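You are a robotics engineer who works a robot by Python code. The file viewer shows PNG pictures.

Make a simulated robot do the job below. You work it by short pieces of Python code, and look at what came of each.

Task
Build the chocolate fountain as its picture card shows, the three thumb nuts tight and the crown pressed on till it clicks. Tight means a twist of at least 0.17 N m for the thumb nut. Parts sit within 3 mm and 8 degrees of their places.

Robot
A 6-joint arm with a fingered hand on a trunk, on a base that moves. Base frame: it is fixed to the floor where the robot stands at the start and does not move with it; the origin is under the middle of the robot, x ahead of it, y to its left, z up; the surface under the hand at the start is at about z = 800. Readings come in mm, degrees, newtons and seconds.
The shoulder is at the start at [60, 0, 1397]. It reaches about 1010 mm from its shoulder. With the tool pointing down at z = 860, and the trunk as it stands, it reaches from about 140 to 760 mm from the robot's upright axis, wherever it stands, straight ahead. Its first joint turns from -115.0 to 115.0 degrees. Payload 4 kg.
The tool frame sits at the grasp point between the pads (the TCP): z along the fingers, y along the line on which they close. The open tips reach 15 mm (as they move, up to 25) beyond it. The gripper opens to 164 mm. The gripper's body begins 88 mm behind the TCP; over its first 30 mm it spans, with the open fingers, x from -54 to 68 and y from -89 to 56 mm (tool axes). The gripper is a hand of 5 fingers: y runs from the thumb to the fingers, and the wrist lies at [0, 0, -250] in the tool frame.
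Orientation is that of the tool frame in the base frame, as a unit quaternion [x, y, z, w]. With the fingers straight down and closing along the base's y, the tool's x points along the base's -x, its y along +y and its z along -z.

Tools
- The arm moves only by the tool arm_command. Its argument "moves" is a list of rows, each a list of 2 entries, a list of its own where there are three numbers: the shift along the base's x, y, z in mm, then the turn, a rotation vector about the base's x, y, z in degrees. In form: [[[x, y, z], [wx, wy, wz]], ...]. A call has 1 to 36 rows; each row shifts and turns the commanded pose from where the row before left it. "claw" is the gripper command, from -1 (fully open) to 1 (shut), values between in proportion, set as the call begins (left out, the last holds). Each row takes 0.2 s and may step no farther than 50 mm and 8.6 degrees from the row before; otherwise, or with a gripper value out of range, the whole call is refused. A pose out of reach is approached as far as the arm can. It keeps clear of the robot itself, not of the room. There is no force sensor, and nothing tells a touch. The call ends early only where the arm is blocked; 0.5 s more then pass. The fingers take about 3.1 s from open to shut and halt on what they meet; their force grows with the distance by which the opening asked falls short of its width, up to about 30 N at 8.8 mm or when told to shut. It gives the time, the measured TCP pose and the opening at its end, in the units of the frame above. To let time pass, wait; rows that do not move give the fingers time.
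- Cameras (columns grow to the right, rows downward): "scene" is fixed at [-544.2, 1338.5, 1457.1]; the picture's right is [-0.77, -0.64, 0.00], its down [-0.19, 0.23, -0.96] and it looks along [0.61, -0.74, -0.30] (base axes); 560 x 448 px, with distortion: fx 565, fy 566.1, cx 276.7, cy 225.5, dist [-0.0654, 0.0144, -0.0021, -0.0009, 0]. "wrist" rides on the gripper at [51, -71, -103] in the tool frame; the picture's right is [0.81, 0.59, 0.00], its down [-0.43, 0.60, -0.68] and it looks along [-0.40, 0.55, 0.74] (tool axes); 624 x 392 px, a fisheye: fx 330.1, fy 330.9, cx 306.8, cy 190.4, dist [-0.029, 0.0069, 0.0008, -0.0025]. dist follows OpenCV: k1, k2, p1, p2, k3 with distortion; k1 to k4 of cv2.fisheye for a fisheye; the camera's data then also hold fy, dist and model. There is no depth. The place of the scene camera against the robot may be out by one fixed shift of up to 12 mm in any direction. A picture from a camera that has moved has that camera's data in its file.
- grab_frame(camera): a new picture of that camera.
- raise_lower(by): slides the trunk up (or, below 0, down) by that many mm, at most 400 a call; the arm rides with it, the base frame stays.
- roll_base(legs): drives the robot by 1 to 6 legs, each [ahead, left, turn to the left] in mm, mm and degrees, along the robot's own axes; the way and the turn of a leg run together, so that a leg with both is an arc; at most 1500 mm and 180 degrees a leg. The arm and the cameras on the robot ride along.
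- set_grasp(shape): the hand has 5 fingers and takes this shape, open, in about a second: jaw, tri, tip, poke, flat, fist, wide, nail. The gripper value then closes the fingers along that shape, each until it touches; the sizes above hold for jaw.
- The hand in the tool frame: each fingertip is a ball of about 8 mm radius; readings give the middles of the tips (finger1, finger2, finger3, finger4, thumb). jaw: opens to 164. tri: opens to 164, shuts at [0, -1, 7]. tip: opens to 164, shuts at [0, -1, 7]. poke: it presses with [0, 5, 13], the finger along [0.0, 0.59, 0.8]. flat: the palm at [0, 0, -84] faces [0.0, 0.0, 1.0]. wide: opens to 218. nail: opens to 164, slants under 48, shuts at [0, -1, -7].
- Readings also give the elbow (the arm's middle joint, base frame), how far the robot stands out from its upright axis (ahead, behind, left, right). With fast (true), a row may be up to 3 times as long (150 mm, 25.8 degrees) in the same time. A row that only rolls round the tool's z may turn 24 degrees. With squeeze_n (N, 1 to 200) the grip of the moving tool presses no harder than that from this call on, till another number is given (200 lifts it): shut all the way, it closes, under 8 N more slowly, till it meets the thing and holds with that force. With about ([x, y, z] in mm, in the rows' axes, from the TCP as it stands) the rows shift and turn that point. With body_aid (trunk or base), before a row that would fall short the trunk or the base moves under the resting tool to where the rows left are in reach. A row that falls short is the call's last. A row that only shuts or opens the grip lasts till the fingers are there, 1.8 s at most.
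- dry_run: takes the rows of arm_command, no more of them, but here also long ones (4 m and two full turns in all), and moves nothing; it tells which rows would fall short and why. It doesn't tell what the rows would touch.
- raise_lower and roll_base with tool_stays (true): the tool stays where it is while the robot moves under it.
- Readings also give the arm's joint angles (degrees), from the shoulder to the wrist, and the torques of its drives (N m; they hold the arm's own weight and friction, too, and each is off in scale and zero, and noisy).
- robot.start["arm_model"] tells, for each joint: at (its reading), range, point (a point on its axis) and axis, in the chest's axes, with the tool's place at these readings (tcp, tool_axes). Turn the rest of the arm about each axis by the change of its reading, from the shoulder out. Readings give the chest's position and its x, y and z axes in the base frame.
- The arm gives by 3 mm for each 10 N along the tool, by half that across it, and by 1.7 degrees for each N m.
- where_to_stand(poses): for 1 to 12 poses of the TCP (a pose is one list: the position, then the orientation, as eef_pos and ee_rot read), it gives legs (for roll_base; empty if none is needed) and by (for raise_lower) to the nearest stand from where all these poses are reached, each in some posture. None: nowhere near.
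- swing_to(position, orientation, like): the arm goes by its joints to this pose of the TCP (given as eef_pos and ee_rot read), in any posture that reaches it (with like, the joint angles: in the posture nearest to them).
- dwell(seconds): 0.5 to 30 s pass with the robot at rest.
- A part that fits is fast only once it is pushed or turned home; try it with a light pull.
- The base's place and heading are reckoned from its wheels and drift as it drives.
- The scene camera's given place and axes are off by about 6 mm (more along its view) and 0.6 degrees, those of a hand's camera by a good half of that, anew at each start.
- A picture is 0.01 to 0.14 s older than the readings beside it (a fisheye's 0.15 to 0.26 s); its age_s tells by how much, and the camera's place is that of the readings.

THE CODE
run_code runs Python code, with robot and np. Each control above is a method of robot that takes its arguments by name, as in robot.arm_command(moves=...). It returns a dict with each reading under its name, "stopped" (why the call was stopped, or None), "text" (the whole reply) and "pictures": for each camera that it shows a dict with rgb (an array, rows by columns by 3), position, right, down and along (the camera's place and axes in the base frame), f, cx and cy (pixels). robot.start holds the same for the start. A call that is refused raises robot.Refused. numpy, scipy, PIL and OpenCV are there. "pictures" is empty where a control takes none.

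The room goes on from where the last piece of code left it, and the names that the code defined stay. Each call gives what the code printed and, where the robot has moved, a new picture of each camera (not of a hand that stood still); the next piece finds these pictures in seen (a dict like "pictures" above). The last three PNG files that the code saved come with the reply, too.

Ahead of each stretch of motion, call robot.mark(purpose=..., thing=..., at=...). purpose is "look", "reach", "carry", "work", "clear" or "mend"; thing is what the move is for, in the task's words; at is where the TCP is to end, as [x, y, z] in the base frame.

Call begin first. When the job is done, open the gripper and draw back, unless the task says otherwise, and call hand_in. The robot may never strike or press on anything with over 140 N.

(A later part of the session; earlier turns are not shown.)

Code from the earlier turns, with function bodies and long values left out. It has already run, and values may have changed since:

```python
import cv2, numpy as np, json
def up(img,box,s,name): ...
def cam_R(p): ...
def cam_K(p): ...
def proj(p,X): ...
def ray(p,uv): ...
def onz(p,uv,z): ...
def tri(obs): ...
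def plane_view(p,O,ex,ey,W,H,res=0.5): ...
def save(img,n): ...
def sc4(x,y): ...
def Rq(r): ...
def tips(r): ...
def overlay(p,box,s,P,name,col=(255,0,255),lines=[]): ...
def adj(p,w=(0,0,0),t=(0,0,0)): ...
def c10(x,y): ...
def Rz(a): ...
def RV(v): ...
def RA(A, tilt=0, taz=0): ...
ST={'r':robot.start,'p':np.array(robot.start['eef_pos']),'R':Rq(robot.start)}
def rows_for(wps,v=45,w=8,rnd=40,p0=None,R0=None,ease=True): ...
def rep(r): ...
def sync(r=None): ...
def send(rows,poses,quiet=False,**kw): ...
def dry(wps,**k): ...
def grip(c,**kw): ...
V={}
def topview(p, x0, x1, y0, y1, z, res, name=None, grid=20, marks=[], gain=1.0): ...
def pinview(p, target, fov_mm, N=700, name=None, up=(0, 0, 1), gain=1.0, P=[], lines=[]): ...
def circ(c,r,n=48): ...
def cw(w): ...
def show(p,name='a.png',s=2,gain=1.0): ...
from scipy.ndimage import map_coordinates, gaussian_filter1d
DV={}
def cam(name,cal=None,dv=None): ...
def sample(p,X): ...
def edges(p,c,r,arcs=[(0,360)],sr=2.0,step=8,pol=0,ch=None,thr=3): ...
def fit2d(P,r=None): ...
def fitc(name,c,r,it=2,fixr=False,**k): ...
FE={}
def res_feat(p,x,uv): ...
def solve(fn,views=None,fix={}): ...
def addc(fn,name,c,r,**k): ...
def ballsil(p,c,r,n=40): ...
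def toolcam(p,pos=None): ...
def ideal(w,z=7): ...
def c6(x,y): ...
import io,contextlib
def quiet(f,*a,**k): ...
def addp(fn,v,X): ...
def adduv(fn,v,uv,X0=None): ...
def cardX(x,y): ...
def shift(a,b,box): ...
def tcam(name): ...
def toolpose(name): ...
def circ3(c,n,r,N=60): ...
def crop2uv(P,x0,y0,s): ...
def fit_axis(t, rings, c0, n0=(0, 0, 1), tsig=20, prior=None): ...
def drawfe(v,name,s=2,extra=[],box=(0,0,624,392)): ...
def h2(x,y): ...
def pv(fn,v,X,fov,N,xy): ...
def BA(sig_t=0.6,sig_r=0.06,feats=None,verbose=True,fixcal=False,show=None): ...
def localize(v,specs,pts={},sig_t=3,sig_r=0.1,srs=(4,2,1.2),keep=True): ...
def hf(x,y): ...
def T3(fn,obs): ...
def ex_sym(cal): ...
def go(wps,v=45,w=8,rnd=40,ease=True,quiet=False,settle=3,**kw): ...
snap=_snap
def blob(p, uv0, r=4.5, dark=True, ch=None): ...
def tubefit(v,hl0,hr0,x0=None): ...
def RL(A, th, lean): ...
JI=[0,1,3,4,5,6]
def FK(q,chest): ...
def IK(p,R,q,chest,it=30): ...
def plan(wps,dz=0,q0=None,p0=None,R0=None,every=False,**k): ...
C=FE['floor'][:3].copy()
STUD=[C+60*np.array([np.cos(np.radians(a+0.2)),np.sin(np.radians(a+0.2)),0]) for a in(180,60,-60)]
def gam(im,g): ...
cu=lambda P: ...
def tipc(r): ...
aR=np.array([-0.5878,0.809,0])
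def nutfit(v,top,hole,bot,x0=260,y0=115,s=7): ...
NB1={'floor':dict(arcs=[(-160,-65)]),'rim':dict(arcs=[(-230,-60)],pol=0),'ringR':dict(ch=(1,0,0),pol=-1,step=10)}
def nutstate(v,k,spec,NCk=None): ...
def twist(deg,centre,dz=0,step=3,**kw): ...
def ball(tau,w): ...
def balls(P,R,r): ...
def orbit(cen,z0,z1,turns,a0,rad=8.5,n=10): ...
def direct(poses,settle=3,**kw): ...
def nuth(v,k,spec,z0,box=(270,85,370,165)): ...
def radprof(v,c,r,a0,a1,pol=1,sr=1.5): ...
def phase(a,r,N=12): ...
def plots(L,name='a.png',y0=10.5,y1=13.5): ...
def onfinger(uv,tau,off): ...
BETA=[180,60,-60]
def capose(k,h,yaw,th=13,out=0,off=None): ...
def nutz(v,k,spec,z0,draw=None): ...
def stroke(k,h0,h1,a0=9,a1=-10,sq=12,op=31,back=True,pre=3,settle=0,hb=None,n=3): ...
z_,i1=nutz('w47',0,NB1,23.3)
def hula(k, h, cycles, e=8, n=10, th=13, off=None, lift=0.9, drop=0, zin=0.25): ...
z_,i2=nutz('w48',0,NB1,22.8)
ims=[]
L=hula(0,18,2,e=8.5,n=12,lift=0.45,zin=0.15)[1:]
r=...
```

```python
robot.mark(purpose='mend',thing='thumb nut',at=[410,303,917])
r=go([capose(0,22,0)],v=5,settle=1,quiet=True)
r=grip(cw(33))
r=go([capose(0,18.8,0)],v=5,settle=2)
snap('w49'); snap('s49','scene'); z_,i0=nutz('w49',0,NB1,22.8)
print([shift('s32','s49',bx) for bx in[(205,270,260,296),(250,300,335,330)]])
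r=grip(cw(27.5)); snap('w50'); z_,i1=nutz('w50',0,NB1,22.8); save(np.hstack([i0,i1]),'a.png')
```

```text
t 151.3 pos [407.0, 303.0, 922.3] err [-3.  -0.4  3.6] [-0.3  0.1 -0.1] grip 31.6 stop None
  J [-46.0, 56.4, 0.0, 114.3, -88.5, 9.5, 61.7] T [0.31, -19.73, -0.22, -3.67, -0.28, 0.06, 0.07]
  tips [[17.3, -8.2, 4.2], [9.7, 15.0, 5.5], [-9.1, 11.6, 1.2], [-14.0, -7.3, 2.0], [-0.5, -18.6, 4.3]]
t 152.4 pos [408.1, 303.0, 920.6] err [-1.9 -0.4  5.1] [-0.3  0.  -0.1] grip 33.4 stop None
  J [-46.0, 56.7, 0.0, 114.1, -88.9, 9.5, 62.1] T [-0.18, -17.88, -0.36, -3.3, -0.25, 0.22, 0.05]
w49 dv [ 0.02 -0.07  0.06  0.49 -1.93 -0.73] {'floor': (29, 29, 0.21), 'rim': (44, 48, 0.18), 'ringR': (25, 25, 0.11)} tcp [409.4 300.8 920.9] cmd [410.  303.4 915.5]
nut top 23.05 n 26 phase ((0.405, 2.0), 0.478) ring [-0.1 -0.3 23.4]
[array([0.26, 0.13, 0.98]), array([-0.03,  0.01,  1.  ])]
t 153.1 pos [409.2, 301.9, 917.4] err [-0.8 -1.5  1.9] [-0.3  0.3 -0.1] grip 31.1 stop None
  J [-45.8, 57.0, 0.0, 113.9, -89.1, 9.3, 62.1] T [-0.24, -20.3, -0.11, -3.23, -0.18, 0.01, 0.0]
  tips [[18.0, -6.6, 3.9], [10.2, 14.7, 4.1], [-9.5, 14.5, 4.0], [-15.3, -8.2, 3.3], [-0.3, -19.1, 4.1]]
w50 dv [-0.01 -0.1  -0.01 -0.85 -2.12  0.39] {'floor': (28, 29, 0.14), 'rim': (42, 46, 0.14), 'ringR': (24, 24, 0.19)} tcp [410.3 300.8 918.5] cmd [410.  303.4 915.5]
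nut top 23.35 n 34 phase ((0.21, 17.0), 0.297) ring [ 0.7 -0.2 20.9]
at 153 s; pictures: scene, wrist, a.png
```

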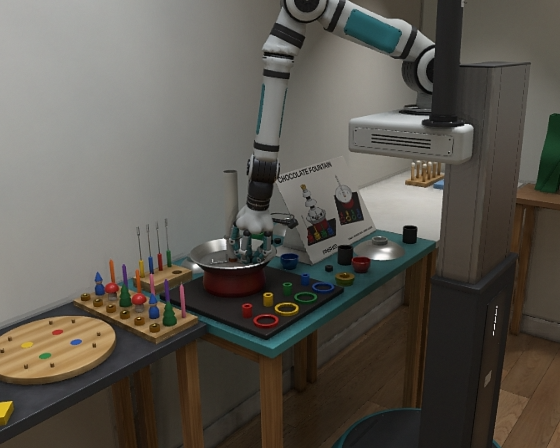

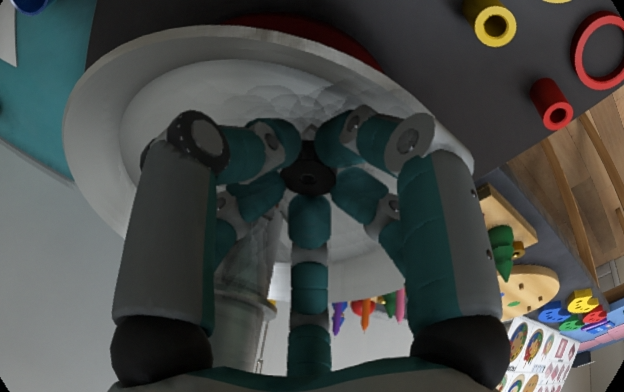

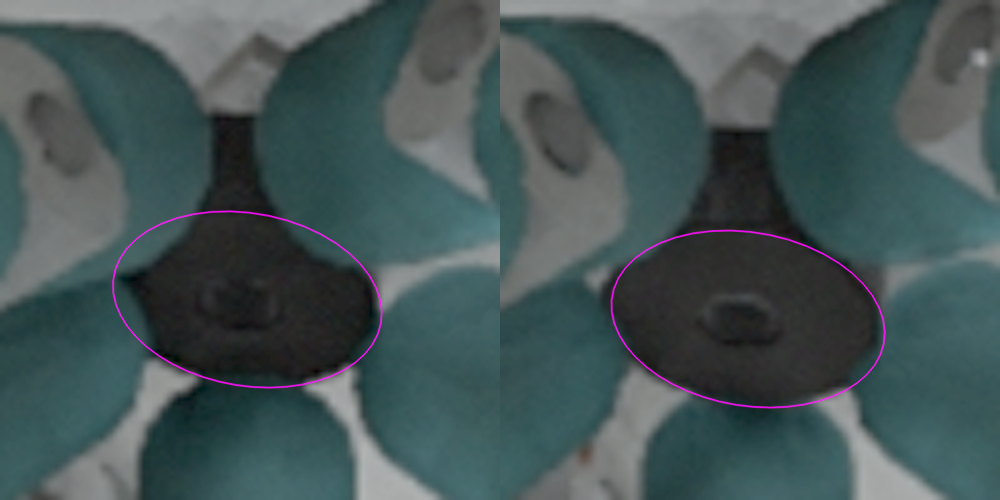

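```python
robot.mark(purpose='mend',thing='thumb nut',at=[340,290,985])
p0=ST['p'].copy()
r=go([(p0+[0,0,12],None)],v=6,settle=0,claw=cw(42),quiet=True)
wp=[(p0+[-8,0,45],None),((340,290,985),RL(36,20,180))]
plan(wp); r=go(wp,v=30,rnd=20,settle=0); print(r['fingertips'])
r=robot.set_grasp(shape='poke'); ST['r']=r; print(r['text'])
r=robot.dwell(seconds=0.5); ST['r']=r
snap('w51'); snap('s51','scene'); up(V['s51']['rgb'],(215,160,335,280),8,'a.png')
```

```text
end [ -56.   45.  131. -112.   18.   96.] min [ -56.   45.  116. -112.    9.   52.] max [-46.  54. 131. -78.  18.  96.] step 10.0 err 0.0
t 155.5 pos [337.8, 290.6, 985.5] err [-2.2  0.6  0.5] [0.1 0.  0.3] grip 41.6 stop None
  J [-56.2, 44.4, 0.0, 131.1, -113.3, 17.9, 96.7] T [0.27, -18.19, -0.48, -2.16, -0.2, 0.5, 0.07]
[[27.6, -9.0, 6.2], [16.6, 22.7, 7.2], [-17.2, 23.4, 6.3], [-27.2, -9.1, 6.0], [0.3, -29.0, 6.9]]
t: 157.1
eef_pos: [338.1, 290.4, 985.4]
ee_rot: [0.152, 0.973, 0.028, 0.171]
grip_width: 0.2
shape: poke
fingertips: [[23.9, -8.3, -31.4], [15.4, 19.7, -27.5], [-15.9, 21.2, -31.5], [-24.0, -8.2, -29.6], [-0.2, 4.0, 3.9]]
joint angles: [-56.1, 44.4, 0.0, 131.1, -113.1, 17.8, 96.5]
joint torques: [-0.58, -17.83, -0.3, -2.02, -0.22, 0.56, 0.08]
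elbow: [214.1, 227.6, 1619.6]
trunk travel left (down, up): [-925.0, 65.0]
robot x, y, heading: [1.4, -1.4, 0.1]
stands out: [395.0, 308.0, 374.0, 308.0]
chest position: [1.0, 2.9, 1396.6]
chest axes: [[1.0, 0.0, -0.0007], [0.0, 1.0, -0.0023], [0.0007, 0.0023, 1.0]]
at 158 s; pictures: scene, wrist, a.png
```

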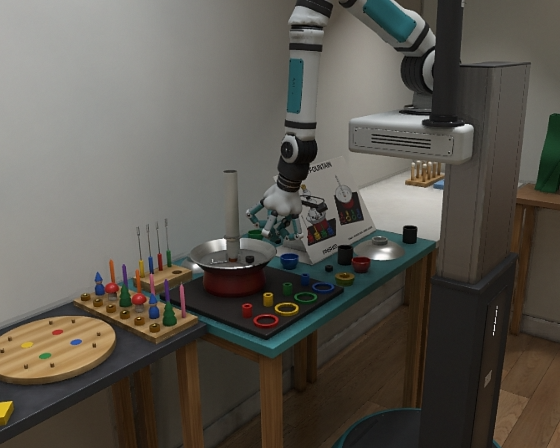

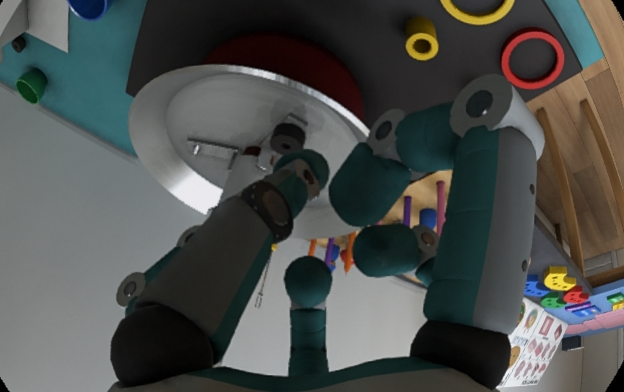

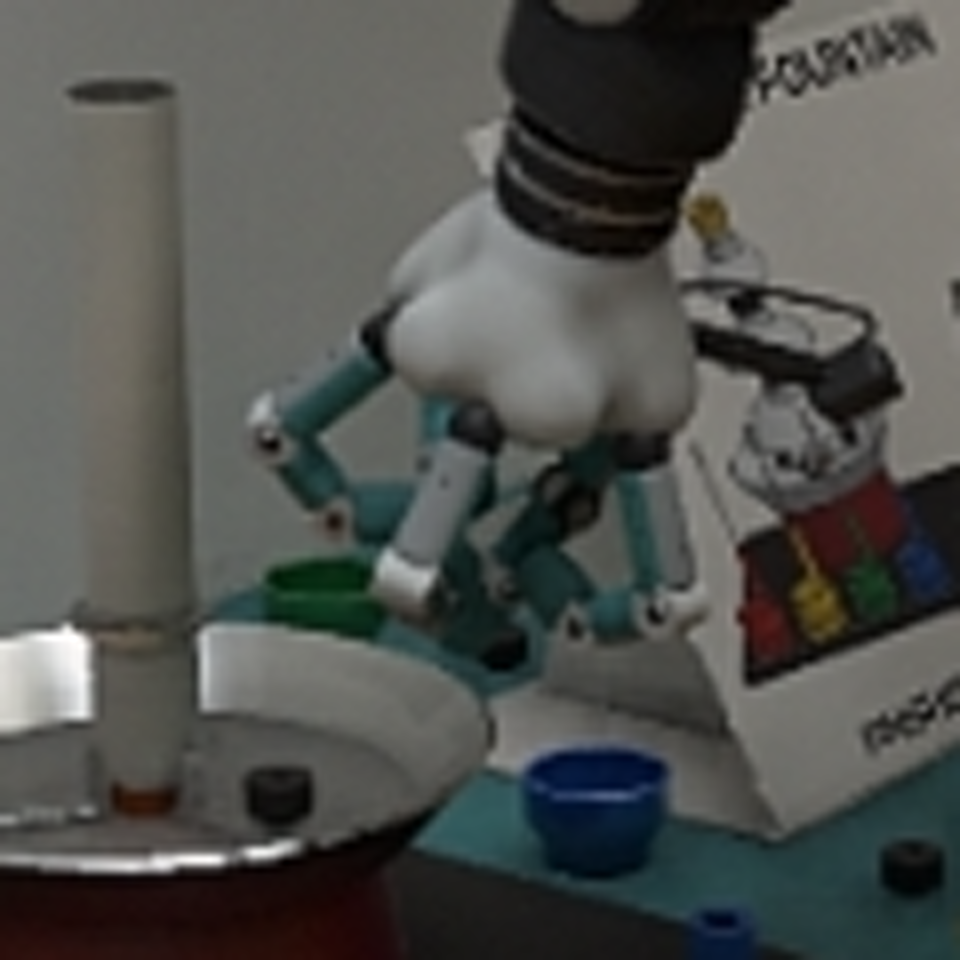

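```python
t=tcam('w51')
for off in(8,10): print(off,'f1 PIP',onfinger((480,104),-18,off),'DIP',onfinger((384,131),-18,off),'thumb PIP',onfinger((269,208),-90,off),'DIP',onfinger((307,177),-90,off))
a=overlay(t,(90,50,560,392),2.5,np.array(ST['r']['fingertips'])+1.6*aR,'a.png',lines=[ballsil(t,b+1.6*aR,8) for b in np.array(ST['r']['fingertips'])]); save(gam(a,1.3),'a.png')
P,R=localize('w51',{'floor':dict(arcs=[(-160,-40)]),'rim':dict(arcs=[(-190,-40)],pol=0),'ringR':dict(ch=(1,0,0),pol=-1,step=10)},sig_t=1.2,sig_r=0.3,srs=(3,1.5,1),keep=False)
im,_=pinview(cam('w51'),STUD[0]+[0,0,12],50,500,gain=1.8,lines=[circ(STUD[0]+[0,0,23.2],11.8),circ(STUD[0]+[0,0,11.2],11.8)])
im2,_=pinview(cam('s51'),STUD[0]+[0,0,12],50,500,gain=1.8); im3,_=pinview(cam('s51'),FE['nut2']+[0,0,-10],50,500,gain=1.8); save(np.hstack([im,im2,im3]),'b.png')
```

```text
8 f1 PIP [ 73.1 -45.5] DIP [ 47.3 -25.1] thumb PIP [ 29.3 -41.1] DIP [ 12.  -11.5]
10 f1 PIP [ 73.1 -48. ] DIP [ 48.5 -28.4] thumb PIP [ 31.3 -43.8] DIP [ 14.7 -15.5]
w51 dv [-0.03  0.16 -0.08  0.39 -0.89 -0.83] {'floor': (33, 34, 0.19), 'rim': (48, 48, 0.1), 'ringR': (36, 36, 0.11)} tcp [339.5 288.2 984.7] cmd [340. 290. 985.]
at 158 s; pictures: a.png, b.png
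```

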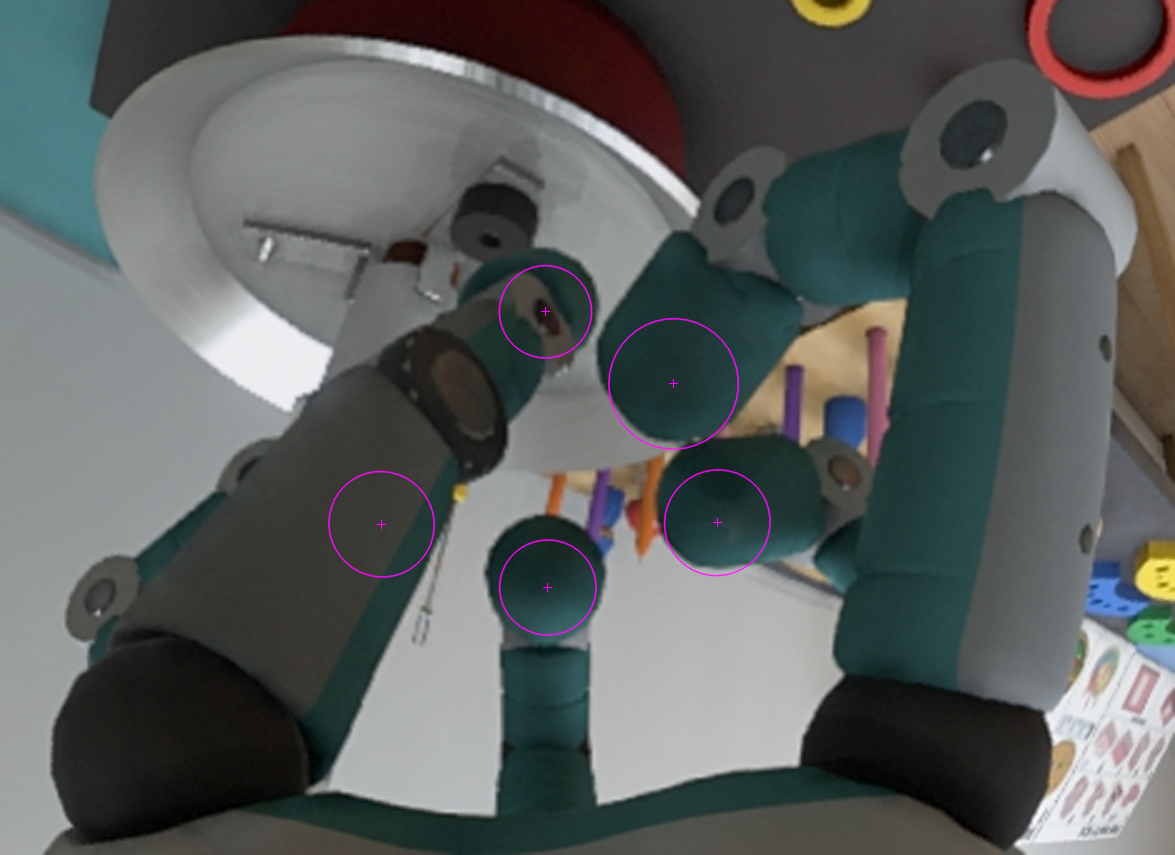

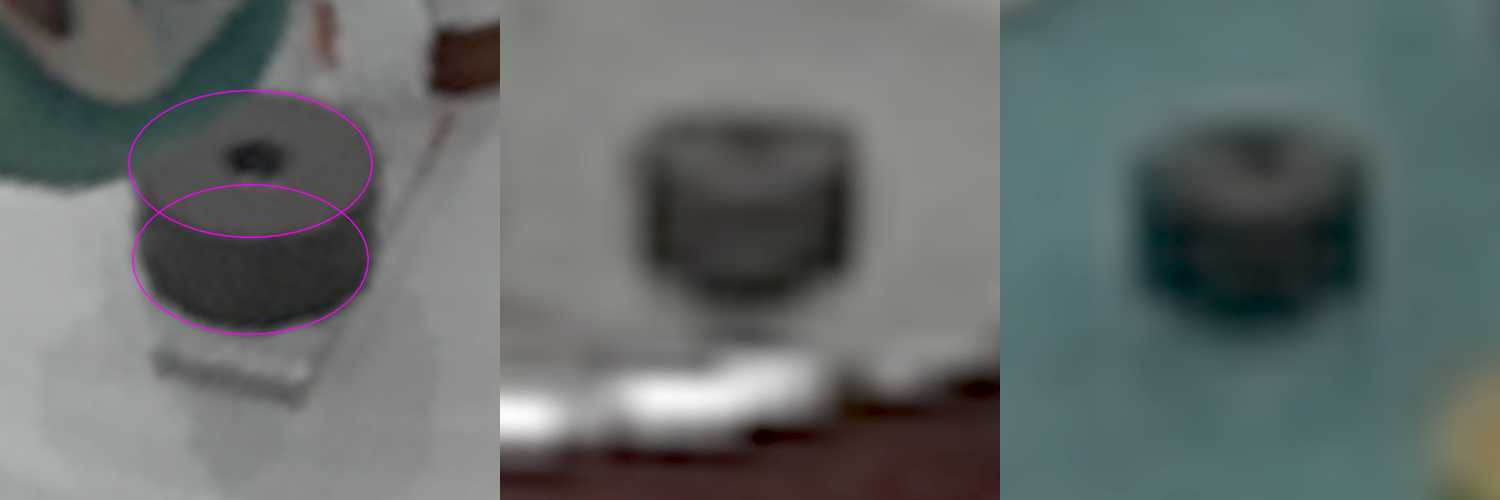

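```python
def chain(tau,J):
    e=np.array([np.cos(np.radians(tau)),np.sin(np.radians(tau)),0]); out=[]
    for (r0,z0,a0),(r1,z1,a1) in zip(J[:-1],J[1:]):
        for u in np.linspace(0,1,6): out.append(np.r_[e*(r0+(r1-r0)*u)+[0,0,z0+(z1-z0)*u],a0+(a1-a0)*u])
    return out
body=[np.r_[46*np.cos(a),46*np.sin(a),z,10] for a in np.linspace(0,6.28,24) for z in(-94,-125)]+[np.r_[51,-71,-103,20]]+[np.r_[0,0,z,38] for z in(-160,-200,-250)]
POKE=np.array(chain(-90,[(-4,4,8.5),(13,-13,9),(30,-42,10),(45,-88,11)])+sum([chain(t_,[(25,-30,9),(48,-26.5,9),(73,-46.5,10),(45,-88,11)]) for t_ in(-18,54,126,198)],[])+body)
def segd(P,a,b):
    a=np.array(a,float); b=np.array(b,float); u=np.clip((P-a)@(b-a)/((b-a)@(b-a)),0,1); return np.linalg.norm(P-a-u[:,None]*(b-a),axis=1)
def clear(M,p,R):
    X=p+M[:,:3]@R.T-C; Q=np.c_[np.hypot(X[:,0],X[:,1]),X[:,2]]
    tube=np.minimum(segd(Q,(20,12),(20,250))*np.where((Q[:,0]<20)&(Q[:,1]<250),-1,1),segd(Q,(20,64),(24,64))-1.5)-M[:,3]
    bowl=np.minimum(np.minimum(segd(Q,(0,0),(92.6,0)),segd(Q,(92.6,0),(117,25))),segd(Q,(117,25),(120,24)))-M[:,3]
    return tube.min(),bowl.min()
TB_=np.array([0,4,4.])
res=[]
for th in(20,25,30,35,40,45):
  for dl in(-30,-15,0,15,30):
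    for sp in(-30,-15,0,15,30):
        R=RL(144+dl+sp,th,180+dl); m=[clear(POKE,STUD[0]+[19*np.cos(a),19*np.sin(a),17]-R@TB_,R) for a in np.linspace(0,6.28,13)]
        m=np.min(m,0); res.append((round(min(m),1),th,dl,sp,np.round(m,1).tolist()))
res.sort(reverse=True); print(res[:12]); print([x for x in res if x[2]==0 and x[3]==0])
print(RL(144,0,180)@[0,-1,0])
```

```text
[(np.float64(-3.8), 25, -30, 0, [-2.6, -3.8]), (np.float64(-4.0), 25, -15, 0, [-4.0, -4.0]), (np.float64(-4.5), 25, 0, 0, [-4.5, -3.7]), (np.float64(-4.6), 20, -15, -15, [-4.6, -2.0]), (np.float64(-5.7), 25, -15, 15, [-5.6, -5.7]), (np.float64(-5.9), 20, -30, 0, [-5.9, 0.3]), (np.float64(-6.0), 25, 15, -15, [-4.9, -6.0]), (np.float64(-6.2), 25, 30, -15, [-6.2, -6.2]), (np.float64(-6.2), 20, 15, -30, [-6.2, -3.4]), (np.float64(-6.3), 25, -15, -15, [-1.9, -6.3]), (np.float64(-6.4), 25, -30, 15, [-6.2, -6.4]), (np.float64(-6.6), 25, 0, -15, [-2.7, -6.6])]
[(np.float64(-4.5), 25, 0, 0, [-4.5, -3.7]), (np.float64(-7.5), 30, 0, 0, [-0.2, -7.5]), (np.float64(-8.9), 45, 0, 0, [11.4, -8.9]), (np.float64(-8.9), 20, 0, 0, [-8.9, 0.3]), (np.float64(-9.2), 40, 0, 0, [7.5, -9.2]), (np.float64(-9.3), 35, 0, 0, [3.8, -9.3])]
[ 1.00000000e+00 -2.22044605e-16  0.00000000e+00]
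at 158 s; pictures: none, as the robot has not moved
```

```python
def pokepose(k,a,rad,h,th0,th1,ph1,sp,ph0=0):
    # a: angle round the nut, measured from the outward direction
    b=BETA[k]; eo=np.array([np.cos(np.radians(b)),np.sin(np.radians(b)),0]); et=np.array([-eo[1],eo[0],0]); ca,sa=np.cos(np.radians(a)),np.sin(np.radians(a))
    lo=th0-th1*ca; lt=ph0+ph1*sa
    R=RV(et*lo-eo*lt)@RA(b-36+sp)
    return STUD[k]+rad*(ca*eo+sa*et)+[0,0,h]-R@TB_,R
res=[]
for th0 in(20,23,26,29):
 for th1 in(4,7,10,13):
  for ph1 in(-10,-5,0,5):
    for sp in(-20,0,20):
      for ph0 in(-10,0,10):
        m=np.min([clear(POKE,*pokepose(0,a,19,16.5,th0,th1,ph1,sp,ph0)) for a in range(0,360,30)],0); res.append((round(float(min(m)),1),th0,th1,ph1,sp,ph0,np.round(m,1).tolist()))
res.sort(reverse=True); print(res[:14]); print([x for x in res if x[3:6]==(0,0,0)][:6])
```

```text
[(-2.2, 20, 7, 0, -20, -10, [-0.8, -2.2]), (-2.2, 20, 7, -5, -20, -10, [-0.8, -2.2]), (-2.8, 20, 4, -5, -20, 0, [-2.2, -2.8]), (-2.9, 23, 4, 0, 0, 0, [-2.9, -2.5]), (-2.9, 23, 4, -5, 0, 0, [-2.9, -2.6]), (-2.9, 20, 7, 0, 0, 0, [-2.9, -0.2]), (-2.9, 20, 7, -5, 0, 0, [-2.9, -0.2]), (-2.9, 20, 7, -10, 0, 0, [-2.9, -2.2]), (-3.1, 20, 4, 0, -20, 0, [-2.2, -3.1]), (-3.4, 20, 10, 0, 0, 0, [-0.3, -3.4]), (-3.4, 20, 10, -5, 0, 0, [-0.3, -3.4]), (-3.4, 20, 4, 0, -20, -10, [-3.4, -2.5]), (-3.4, 20, 4, -5, -20, -10, [-3.4, -1.8]), (-3.5, 23, 7, 0, 0, 0, [-0.3, -3.5])]
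[(-2.9, 23, 4, 0, 0, 0, [-2.9, -2.5]), (-2.9, 20, 7, 0, 0, 0, [-2.9, -0.2]), (-3.4, 20, 10, 0, 0, 0, [-0.3, -3.4]), (-3.5, 23, 7, 0, 0, 0, [-0.3, -3.5]), (-4.9, 26, 4, 0, 0, 0, [-0.3, -4.9]), (-5.6, 20, 4, 0, 0, 0, [-5.6, -0.1])]
at 158 s; pictures: none, as the robot has not moved
```

```python
res=[]
for th0 in(20,22,24,26):
 for th1 in(0,3,5,7):
  for ph1 in(-4,0):
    for sp in(-20,-10,0):
      for ph0 in(-10,0):
        m=np.min([clear(POKE,*pokepose(0,a,17.5,20,th0,th1,ph1,sp,ph0)) for a in range(0,360,30)],0); res.append((round(float(min(m)),1),th0,th1,ph1,sp,ph0,np.round(m,1).tolist()))
res.sort(reverse=True); print(res[:8]); print([x for x in res if x[3:6]==(0,0,0)][:8]); print([x for x in res if x[2:4]==(0,0)][:5])
for a in range(0,360,45): print(a,np.round(clear(POKE,*pokepose(0,a,17.5,20,26,0,0,0)),1))
R=pokepose(0,0,17.5,20,26,0,0,0)[1]
plan([((345,295,990),R),pokepose(0,90,25,50,26,0,0,0),pokepose(0,90,25,20,26,0,0,0)])
```

```text
[(0.6, 22, 5, -4, -20, -10, [0.8, 0.6]), (0.6, 20, 7, 0, -20, -10, [0.8, 0.6]), (0.6, 20, 7, -4, -20, -10, [0.8, 0.6]), (0.4, 24, 5, -4, 0, 0, [0.4, 0.6]), (0.4, 22, 7, 0, 0, 0, [0.4, 0.9]), (0.4, 22, 7, -4, 0, 0, [0.4, 0.9]), (0.4, 22, 5, 0, -20, -10, [0.8, 0.4]), (0.4, 20, 5, 0, -20, 0, [0.4, 0.4])]
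[(0.4, 22, 7, 0, 0, 0, [0.4, 0.9]), (0.2, 24, 5, 0, 0, 0, [0.4, 0.2]), (-1.1, 24, 3, 0, 0, 0, [-1.1, 0.2]), (-1.1, 22, 5, 0, 0, 0, [-1.1, 1.8]), (-1.1, 20, 7, 0, 0, 0, [-1.1, 3.0]), (-1.3, 24, 7, 0, 0, 0, [1.9, -1.3]), (-1.4, 26, 3, 0, 0, 0, [0.4, -1.4]), (-1.6, 26, 5, 0, 0, 0, [1.9, -1.6])]
[(-1.5, 22, 0, 0, -20, 0, [-1.5, -1.5]), (-1.8, 26, 0, 0, 0, 0, [-1.8, -1.4]), (-2.4, 24, 0, 0, -10, 0, [-2.4, -2.1]), (-2.4, 24, 0, 0, -20, -10, [-1.4, -2.4]), (-2.8, 22, 0, 0, -20, -10, [-2.8, -1.3])]
0 [32.8  0.8]
45 [29.  -1.8]
90 [18.6 -1.4]
135 [5.4 2. ]
180 [-1.8  4.7]
225 [5.1 2.1]
270 [12.2 -1.3]
315 [25.1 -1.7]
end [ -48.   59.  120. -130.   25.   -2.] min [ -59.   45.  120. -130.   18.   -6.] max [ -48.   59.  131. -107.   25.   93.] step 2.3 err 0.0
at 158 s; pictures: none, as the robot has not moved
```

```python
def handmodel(r):
    if r['shape']=='poke': return POKE
    M=[]
    for T in np.array(r['fingertips']):
        rt=np.hypot(T[0],T[1]); tau=np.degrees(np.arctan2(T[1],T[0]))
        M+=chain(tau,[(rt,T[2],9),(rt+17*max(0.2,min(1,(100-rt)/60)),-11,9),(min(44+0.53*rt,45+0.36*rt+8),-42,10),(45,-88,11)])
    return np.array(M+body)
OCC=[]   # further occluders: (x,y,z,r)
def visarcs(v,fn,infl=4,step=3):
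    p=cam(v); P,R=toolpose(v); M=handmodel(V[v]['r']); Sx=np.c_[P+(M[:,:3]+1.6*aR)@R.T,M[:,3]+infl]
    Sx=Sx[np.linalg.norm(Sx[:,:3]-p['position'],axis=1)>Sx[:,3]+1]
    Sx=np.vstack([Sx]+[[C[0],C[1],C[2]+z,28] for z in range(10,260,10)]+OCC)
    arcs=[]
    for a in range(0,360,step):
        X=FE[fn][:3]+FE[fn][3]*np.array([np.cos(np.radians(a)),np.sin(np.radians(a)),0]); d=X-p['position']; Ln=np.linalg.norm(d); d/=Ln
        u=np.clip((Sx[:,:3]-p['position'])@d,0,Ln); ok=np.all(np.linalg.norm(p['position']+u[:,None]*d-Sx[:,:3],axis=1)>Sx[:,3])
        if fn=='floor':
            Y=X-d*(29/-d[2]); ok&=np.hypot(*(Y-C)[:2])<114
        if ok: arcs.append((a,a+1))
    return arcs
def autoloc(v,feats=('floor','rim'),sig_t=1.2,sig_r=0.25,srs=(3,1.5,1),keep=False):
    DV.pop(v,None)
    ex_={'ringR':dict(ch=(1,0,0),pol=-1),'ringY':dict(ch=(1,0,0),pol=-1),'ringG':dict(ch=(0,1,0),pol=-1),'ringB':dict(ch=(0,0,1),pol=-1)}
    return localize(v,{f:dict(arcs=visarcs(v,f,step=3 if f in('floor','rim') else 9),**ex_.get(f,{})) for f in feats},sig_t=sig_t,sig_r=sig_r,srs=srs,keep=keep)
def pp(k,a,rad,h,off=None):
    p,R=pokepose(k,a,rad,h,23,6,0,0); return p+(POFF if off is None else off)-1.6*R@aR,R
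POFF=np.array([0.6,1.6,0])
robot.mark(purpose='reach',thing='thumb nut',at=np.round(pp(0,90,25,20)[0]).tolist())
R=pp(0,90,25,20)[1]
wp=[((345,305,990),R),pp(0,90,25,50),pp(0,90,24,21)]
rows,poses=rows_for(wp,v=25,w=8,rnd=20); print(np.round(np.min([clear(POKE,p_,R_) for p_,R_ in poses],0),1))
r=go(wp,v=25,rnd=20)
snap('w52'); P,R=autoloc('w52'); print('ball',P+R@(TB_+1.6*aR)-STUD[0],r['fingertips'])
a=overlay(cam('w52'),(0,0,624,392),2,[],'a.png',lines=[circ(FE[f][:3],FE[f][3],120) for f in('floor','rim')]+[circ(STUD[0]+[0,0,23.2],11.8)]); save(gam(a,1.4),'a.png')
```

```text
[17.1  2.2]
t 162.3 pos [415.4, 276.7, 918.6] err [-0.8 -1.9  0.4] [-0.  -0.1 -0.2] grip 0.2 stop None
  J [-46.9, 57.8, 0.0, 119.7, -128.8, 21.4, -4.6] T [0.4, -19.78, -0.51, -1.78, -0.17, 0.51, 0.02]
w52 dv [ 0.19 -0.67 -0.04  0.58 -4.55  1.61] {'floor': (25, 26, 0.17), 'rim': (15, 15, 0.09)} tcp [418.4 275.4 918.4] cmd [416.2 278.6 918.2]
ball [  2.85493394 -25.58095444  21.14573266] [[25.3, -8.2, -32.1], [15.9, 21.5, -32.0], [-15.5, 21.5, -31.6], [-25.3, -7.7, -31.8], [0.0, -0.5, 7.0]]
at 162 s; pictures: scene, wrist, a.png
```

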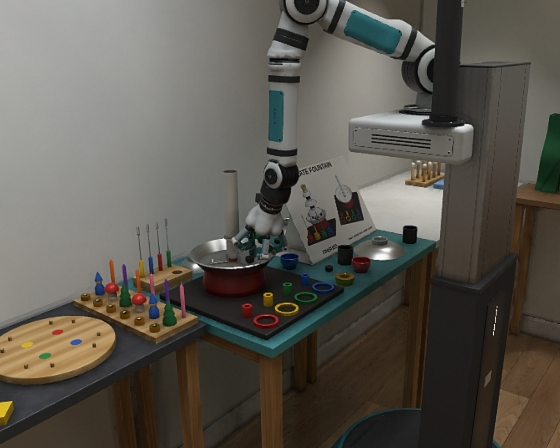

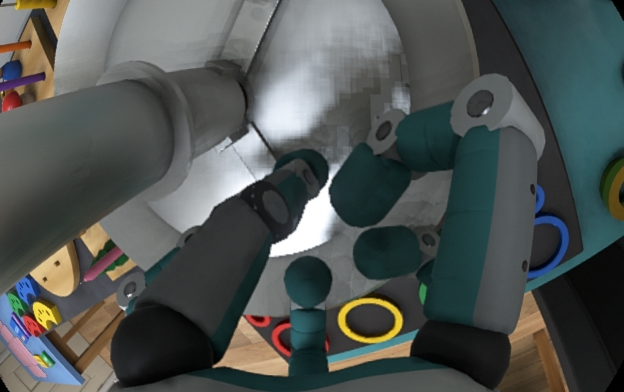

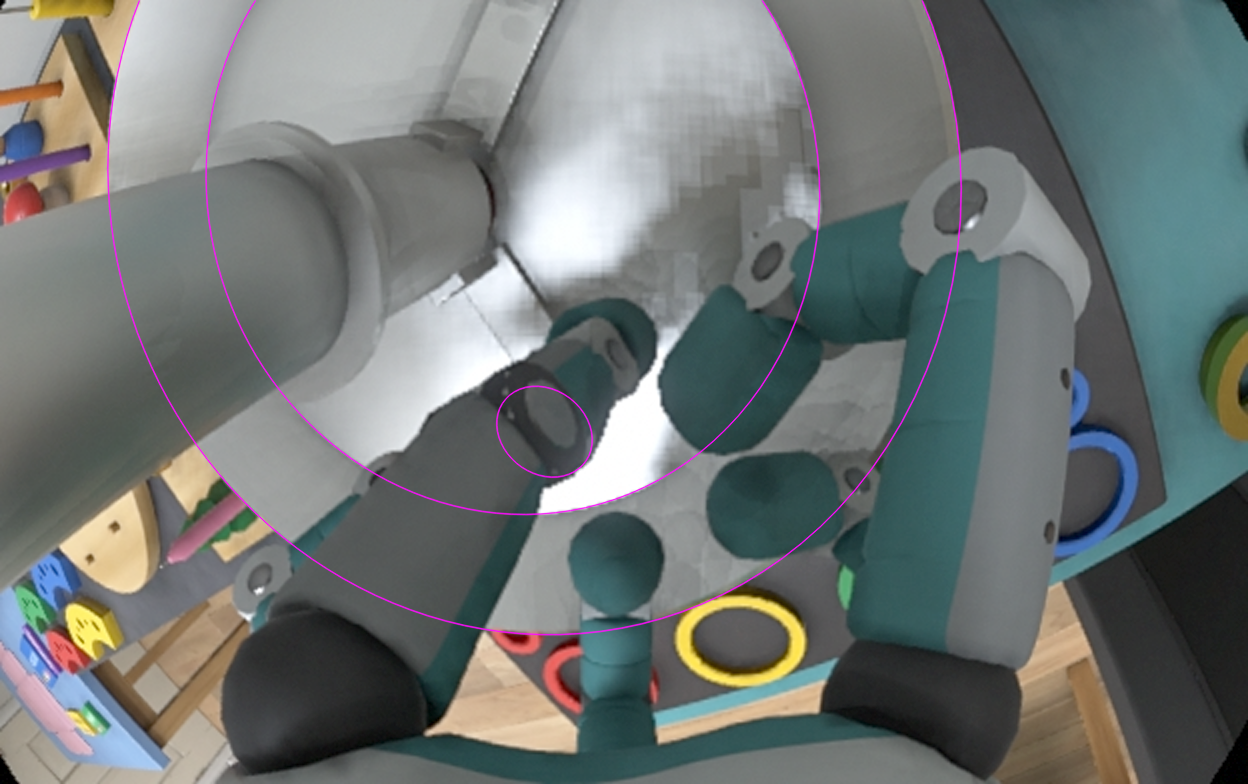

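```python
TB_=np.array([0,-0.5,7.]); POKE[:6]=chain(-90,[(0.5,7,8.5),(13,-13,9)])
print('ball',P+R@(TB_+1.6*aR)-STUD[0], 'cmd-seen',ST['p']-P)
POFF=np.array([-0.8,2.4,0])
def force(r,r0):
    # rough force on the hand from the change of the drive torques
    p_,R_,pts,axs=FK(r['joint angles'],np.array(r['chest position'])); J=np.array([np.cross(a,p_-o)/1000 for o,a in zip(pts,axs)])
    d=(np.array(r['joint torques'])-np.array(r0['joint torques']))[JI]; W=np.array([1/0.6,1/0.9,1/0.6,1/0.1,1/0.12,0])
    return np.round(np.linalg.lstsq(J*W[:,None],-d*W,rcond=None)[0],1)
rfree=ST['r']; robot.mark(purpose='work',thing='thumb nut',at=np.round(pp(0,0,16,20)[0]).tolist())
ims=[]
for a in(90,60,30,0,-20,-35,-50,-65,-80,-95):
    r=direct([pp(0,a,15.5,20.5)],settle=2,quiet=True); snap('tmp'); P,R=quiet(autoloc,'tmp'); b=P+R@(np.array(r['fingertips'][4])+1.6*aR)-STUD[0]
    print(a,'F',force(r,rfree),'ball r',round(np.hypot(*b[:2]),1),'a',round((np.degrees(np.arctan2(b[1],b[0]))-180+180)%360-180),'z',round(b[2],1),r['fingertips'][4],np.round(DV['tmp'][3:],1))
    if a<=0: ims.append(topview(cam('tmp'),STUD[0][0]-18,STUD[0][0]+18,STUD[0][1]-18,STUD[0][1]+18,C[2]+23.2,0.125,grid=0,gain=1.8))
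ims=[cv2.resize(i,(288,288)) for i in ims]+[np.zeros((288,288,3),np.uint8)]
save(np.vstack([np.hstack(ims[:4]),np.hstack(ims[4:8])]),'a.png')
```

```text
ball [  8.17848959 -25.58259957  20.19192317] cmd-seen [-2.20022436  3.21322757 -0.17154144]
90 F [ 1.2 -5.5  0.3] ball r 19.3 a 103 z 21.2 [0.7, -2.2, 7.3] [ 1.6 -4.1  0. ]
60 F [  1.  -10.8  -2.5] ball r 19.4 a 59 z 22.8 [-0.3, 3.1, 4.9] [ 3.2 -3.4  0.4]
30 F [-5.3 -3.  -4.2] ball r 20.7 a 25 z 23.0 [-0.1, 4.7, 3.3] [ 0.9 -2.8  0.2]
0 F [-8.4 -2.6 -0.7] ball r 19.1 a 3 z 24.0 [0.2, 1.7, 5.9] [ 3.  -3.9  0.4]
-20 F [-12.   -1.    0.3] ball r 20.3 a -14 z 24.8 [0.2, 1.7, 5.9] [ 3.2 -3.2  0.5]
-35 F [-13.9   3.2  -2.7] ball r 19.8 a -26 z 23.9 [0.2, 1.7, 5.9] [ 3.3 -4.1  0.9]
-50 F [ 6.3  1.4 -8.5] ball r 17.1 a -139 z 22.6 [0.2, -19.2, 14.0] [ 3.5 -3.5  0.3]
-65 F [ 0.9  2.4 -1.6] ball r 19.2 a -58 z 25.4 [-0.1, 6.3, 2.4] [ 4.2 -2.2 -0.4]
-80 F [-1.7  1.8 -1. ] ball r 17.8 a -80 z 24.7 [-0.1, 1.6, 5.0] [ 1.3 -2.7 -0.6]
-95 F [ 1.9  0.5 -2.5] ball r 18.3 a -109 z 23.9 [-0.1, -1.9, 6.6] [ 3.5 -2.6  0.1]
at 173 s; pictures: scene, wrist, a.png
```

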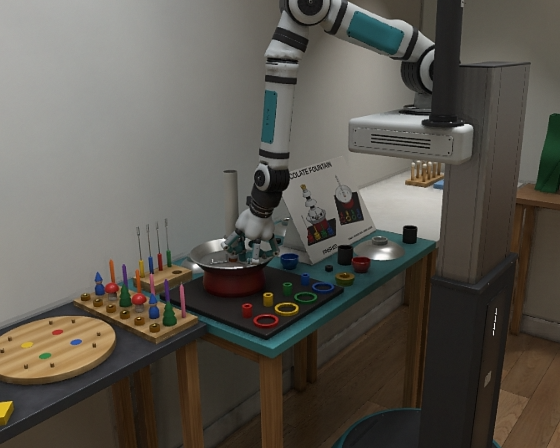

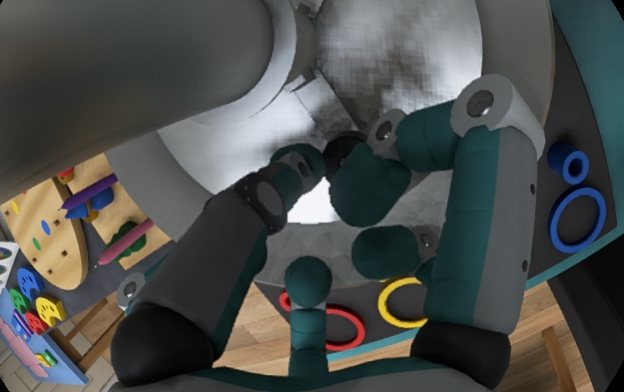

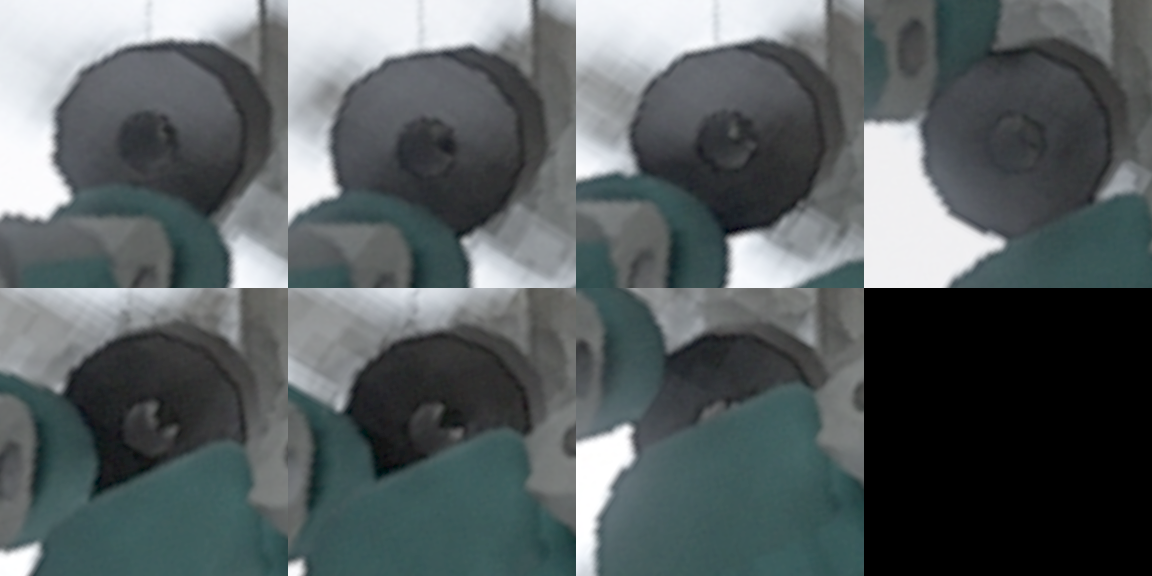

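```python
out=[];L=[]
for im in ims[:6]:
    g=im.astype(float).mean(2); 
    # hole centre ~ image centre; radial edge search
    A=np.arange(-20,130,2.); rr=[]
    for a in np.radians(A):
        t_=np.arange(9.5,14,0.03); xs=144-t_*np.sin(a)*8; ys=144-t_*np.cos(a)*8
        pr=map_coordinates(g,[ys,xs],order=1); d=gaussian_filter1d(pr,8,order=1); rr.append(t_[np.argmax(d)])
    rr=np.array(rr); L.append((A,rr))
plots(L,'a.png',9.5,13.5)
save(np.vstack([np.hstack([cv2.resize(gam(i,1.3),(500,500),interpolation=cv2.INTER_CUBIC) for i in ims[j:j+3]]) for j in(0,3)]),'b.png')
```

```text
at 173 s; pictures: a.png, b.png
```

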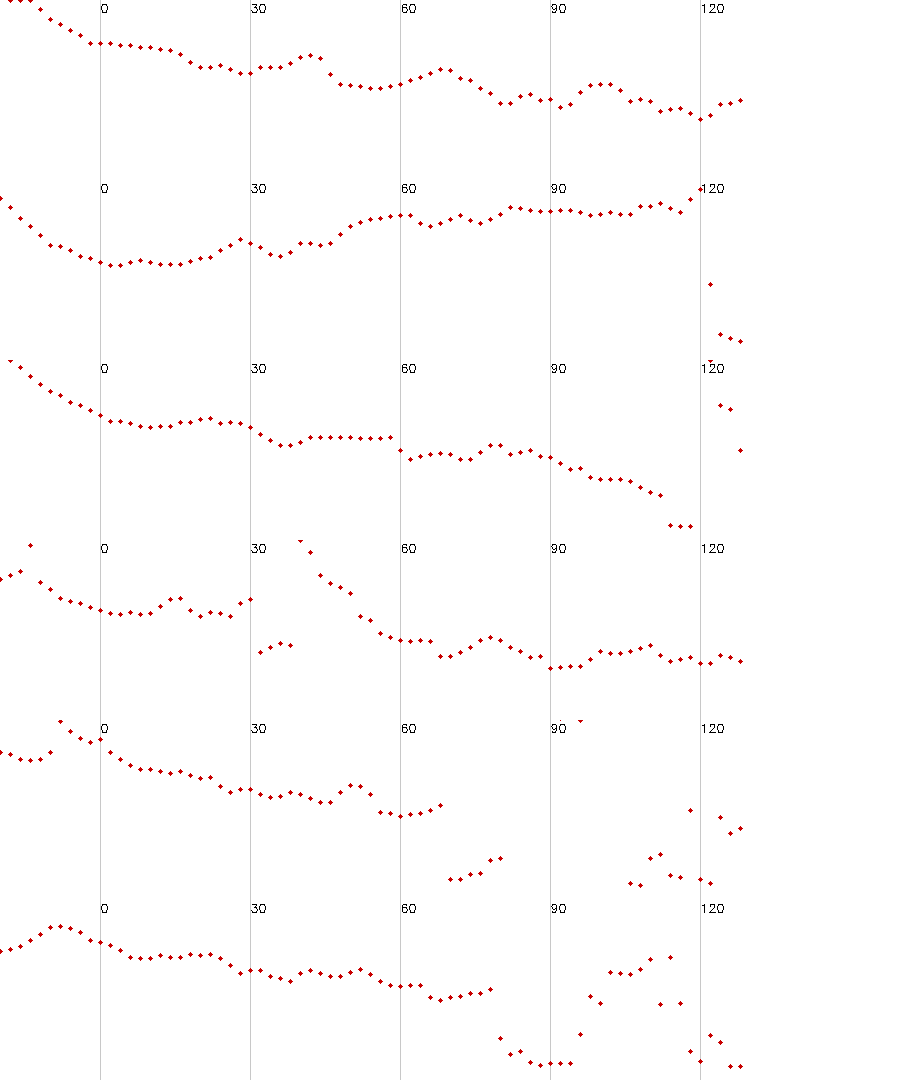

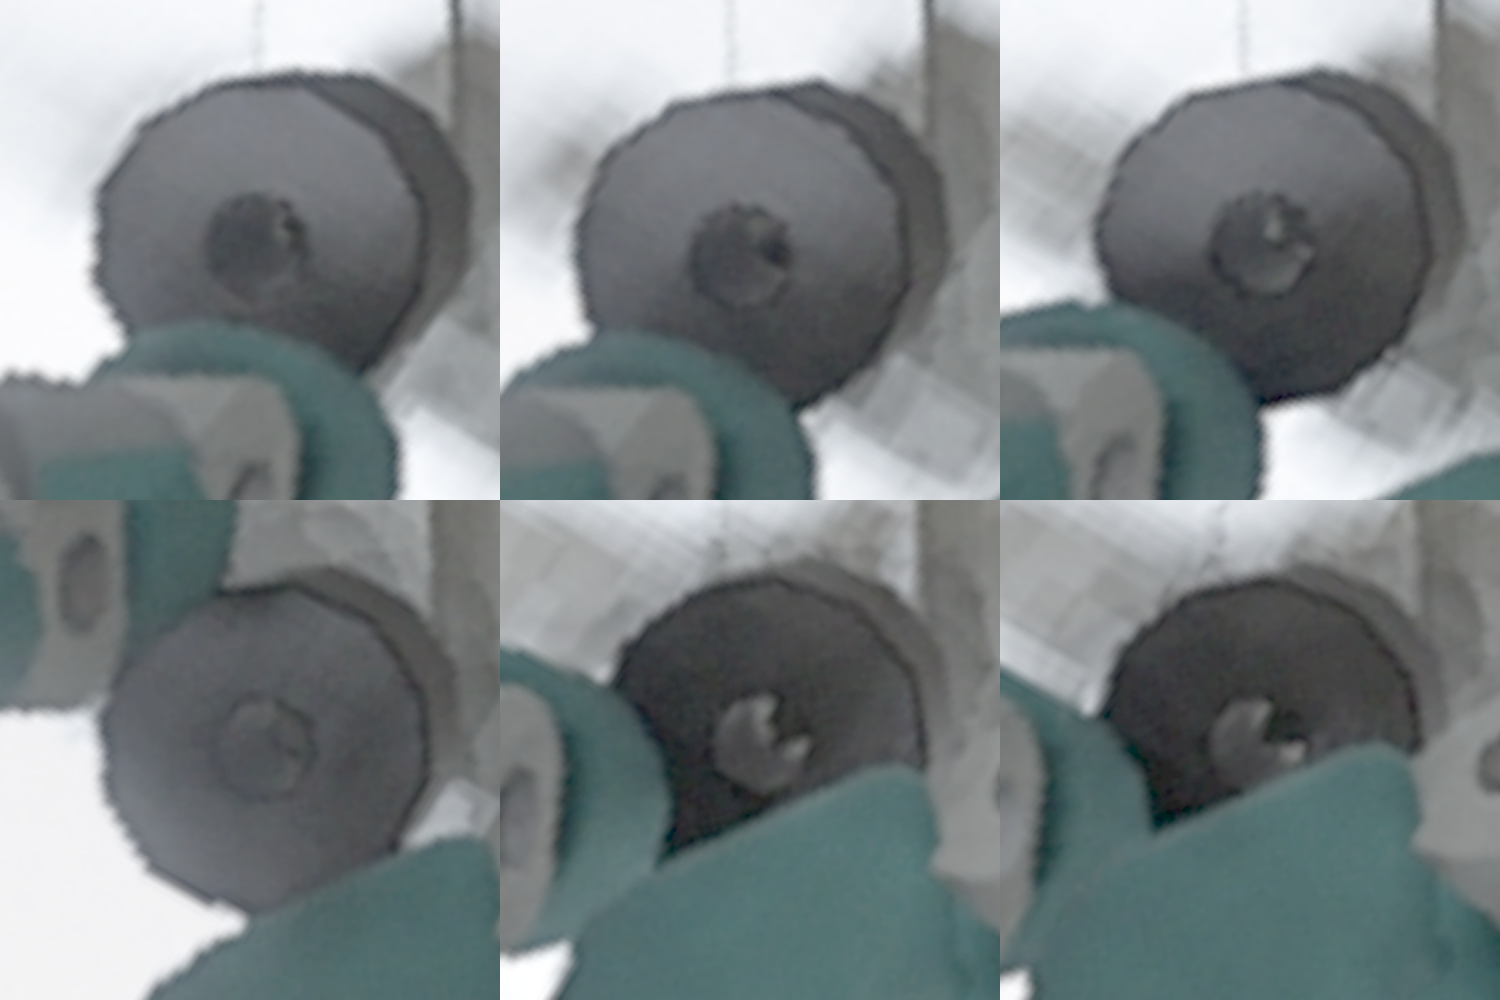

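```python
POFF=np.array([-2.0,1.5,0])
L=[pp(0,a,15.8,19.5) for a in np.arange(-95-24,-95-24*16,-24)]
r=direct(L,settle=0,quiet=True); print(force(r,rfree),r['fingertips'][4],r['t'])
L=[pp(0,a,15.8,19.2) for a in np.arange(-95-24,-95-24*27,-24)]
r=direct(L,settle=3); print(force(r,rfree),r['fingertips'][4])
snap('w53'); snap('s53','scene'); P,R=autoloc('w53'); b=P+R@(np.array(r['fingertips'][4])+1.6*aR)-STUD[0]; print(b)
im=topview(cam('w53'),STUD[0][0]-18,STUD[0][0]+18,STUD[0][1]-18,STUD[0][1]+18,C[2]+23.2,0.072,grid=0,gain=2.2)
save(np.hstack([cv2.resize(gam(ims[0],1.3),(500,500),interpolation=cv2.INTER_CUBIC),cv2.resize(im,(500,500))]),'a.png')
```

```text
[-1.2  6.2 -3.1] [0.2, -1.1, 6.9] 177.0
t 183.4 pos [390.9, 302.0, 920.4] err [-2.3 -0.2  2.8] [-0.1 -0.1 -0.1] grip 0.2 stop None
  J [-49.5, 56.4, 0.0, 117.9, -113.7, 14.1, -17.3] T [1.1, -20.45, -0.53, -3.02, -0.15, 1.07, 0.16]
[-2.5  0.   0.2] [-0.4, 2.3, 4.9]
w53 dv [ 0.08 -0.09 -0.03  2.62 -2.85 -0.22] {'floor': (23, 23, 0.09), 'rim': (17, 17, 0.13)} tcp [394.7 300.8 921.4] cmd [393.2 302.2 917.6]
[-19.65722983   0.24106084  24.20995858]
at 183 s; pictures: scene, wrist, a.png
```

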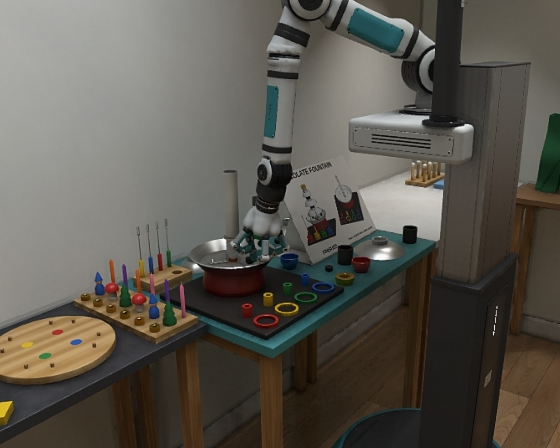

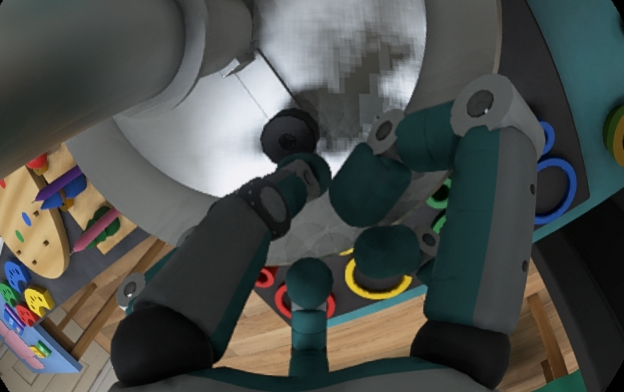

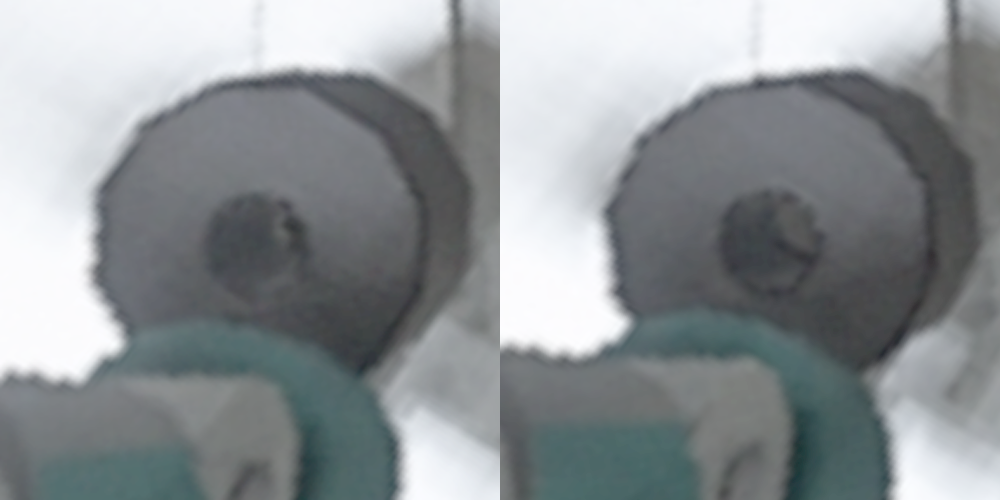

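```python
POFF=np.array([-1.4,1.5,0])
L=[pp(0,a,15.5,17.5) for a in np.arange(-24,-24*31,-24)]
r=direct(L,settle=3); print(force(r,rfree),r['fingertips'])
snap('w54'); P,R=autoloc('w54'); b=P+R@(np.array(r['fingertips'][4])+1.6*aR)-STUD[0]; print(b)
im2=topview(cam('w54'),STUD[0][0]-18,STUD[0][0]+18,STUD[0][1]-18,STUD[0][1]+18,C[2]+23.2,0.072,grid=0,gain=2.2)
save(np.hstack([cv2.resize(im,(500,500)),cv2.resize(im2,(500,500))]),'a.png')
```

```text
t 190.5 pos [393.7, 302.8, 918.7] err [-0.4  0.3  2.8] [ 0.1  0.2 -0.1] grip 0.2 stop None
  J [-49.0, 57.0, 0.0, 117.1, -113.1, 13.7, -18.3] T [2.06, -22.16, -0.08, -3.15, -0.25, 1.75, 0.09]
[-4.   1.2 -3.4] [[25.3, -8.2, -32.1], [16.0, 21.7, -29.8], [-15.5, 21.5, -31.6], [-25.3, -7.7, -31.8], [0.1, 4.5, 4.0]]
w54 dv [-0.02 -0.06 -0.02  4.18 -3.04 -0.45] {'floor': (22, 22, 0.12), 'rim': (15, 15, 0.07)} tcp [398.1 301.4 918.3] cmd [394.1 302.5 915.9]
[-18.6122938    0.32211472  21.30023611]
at 190 s; pictures: scene, wrist, a.png
```

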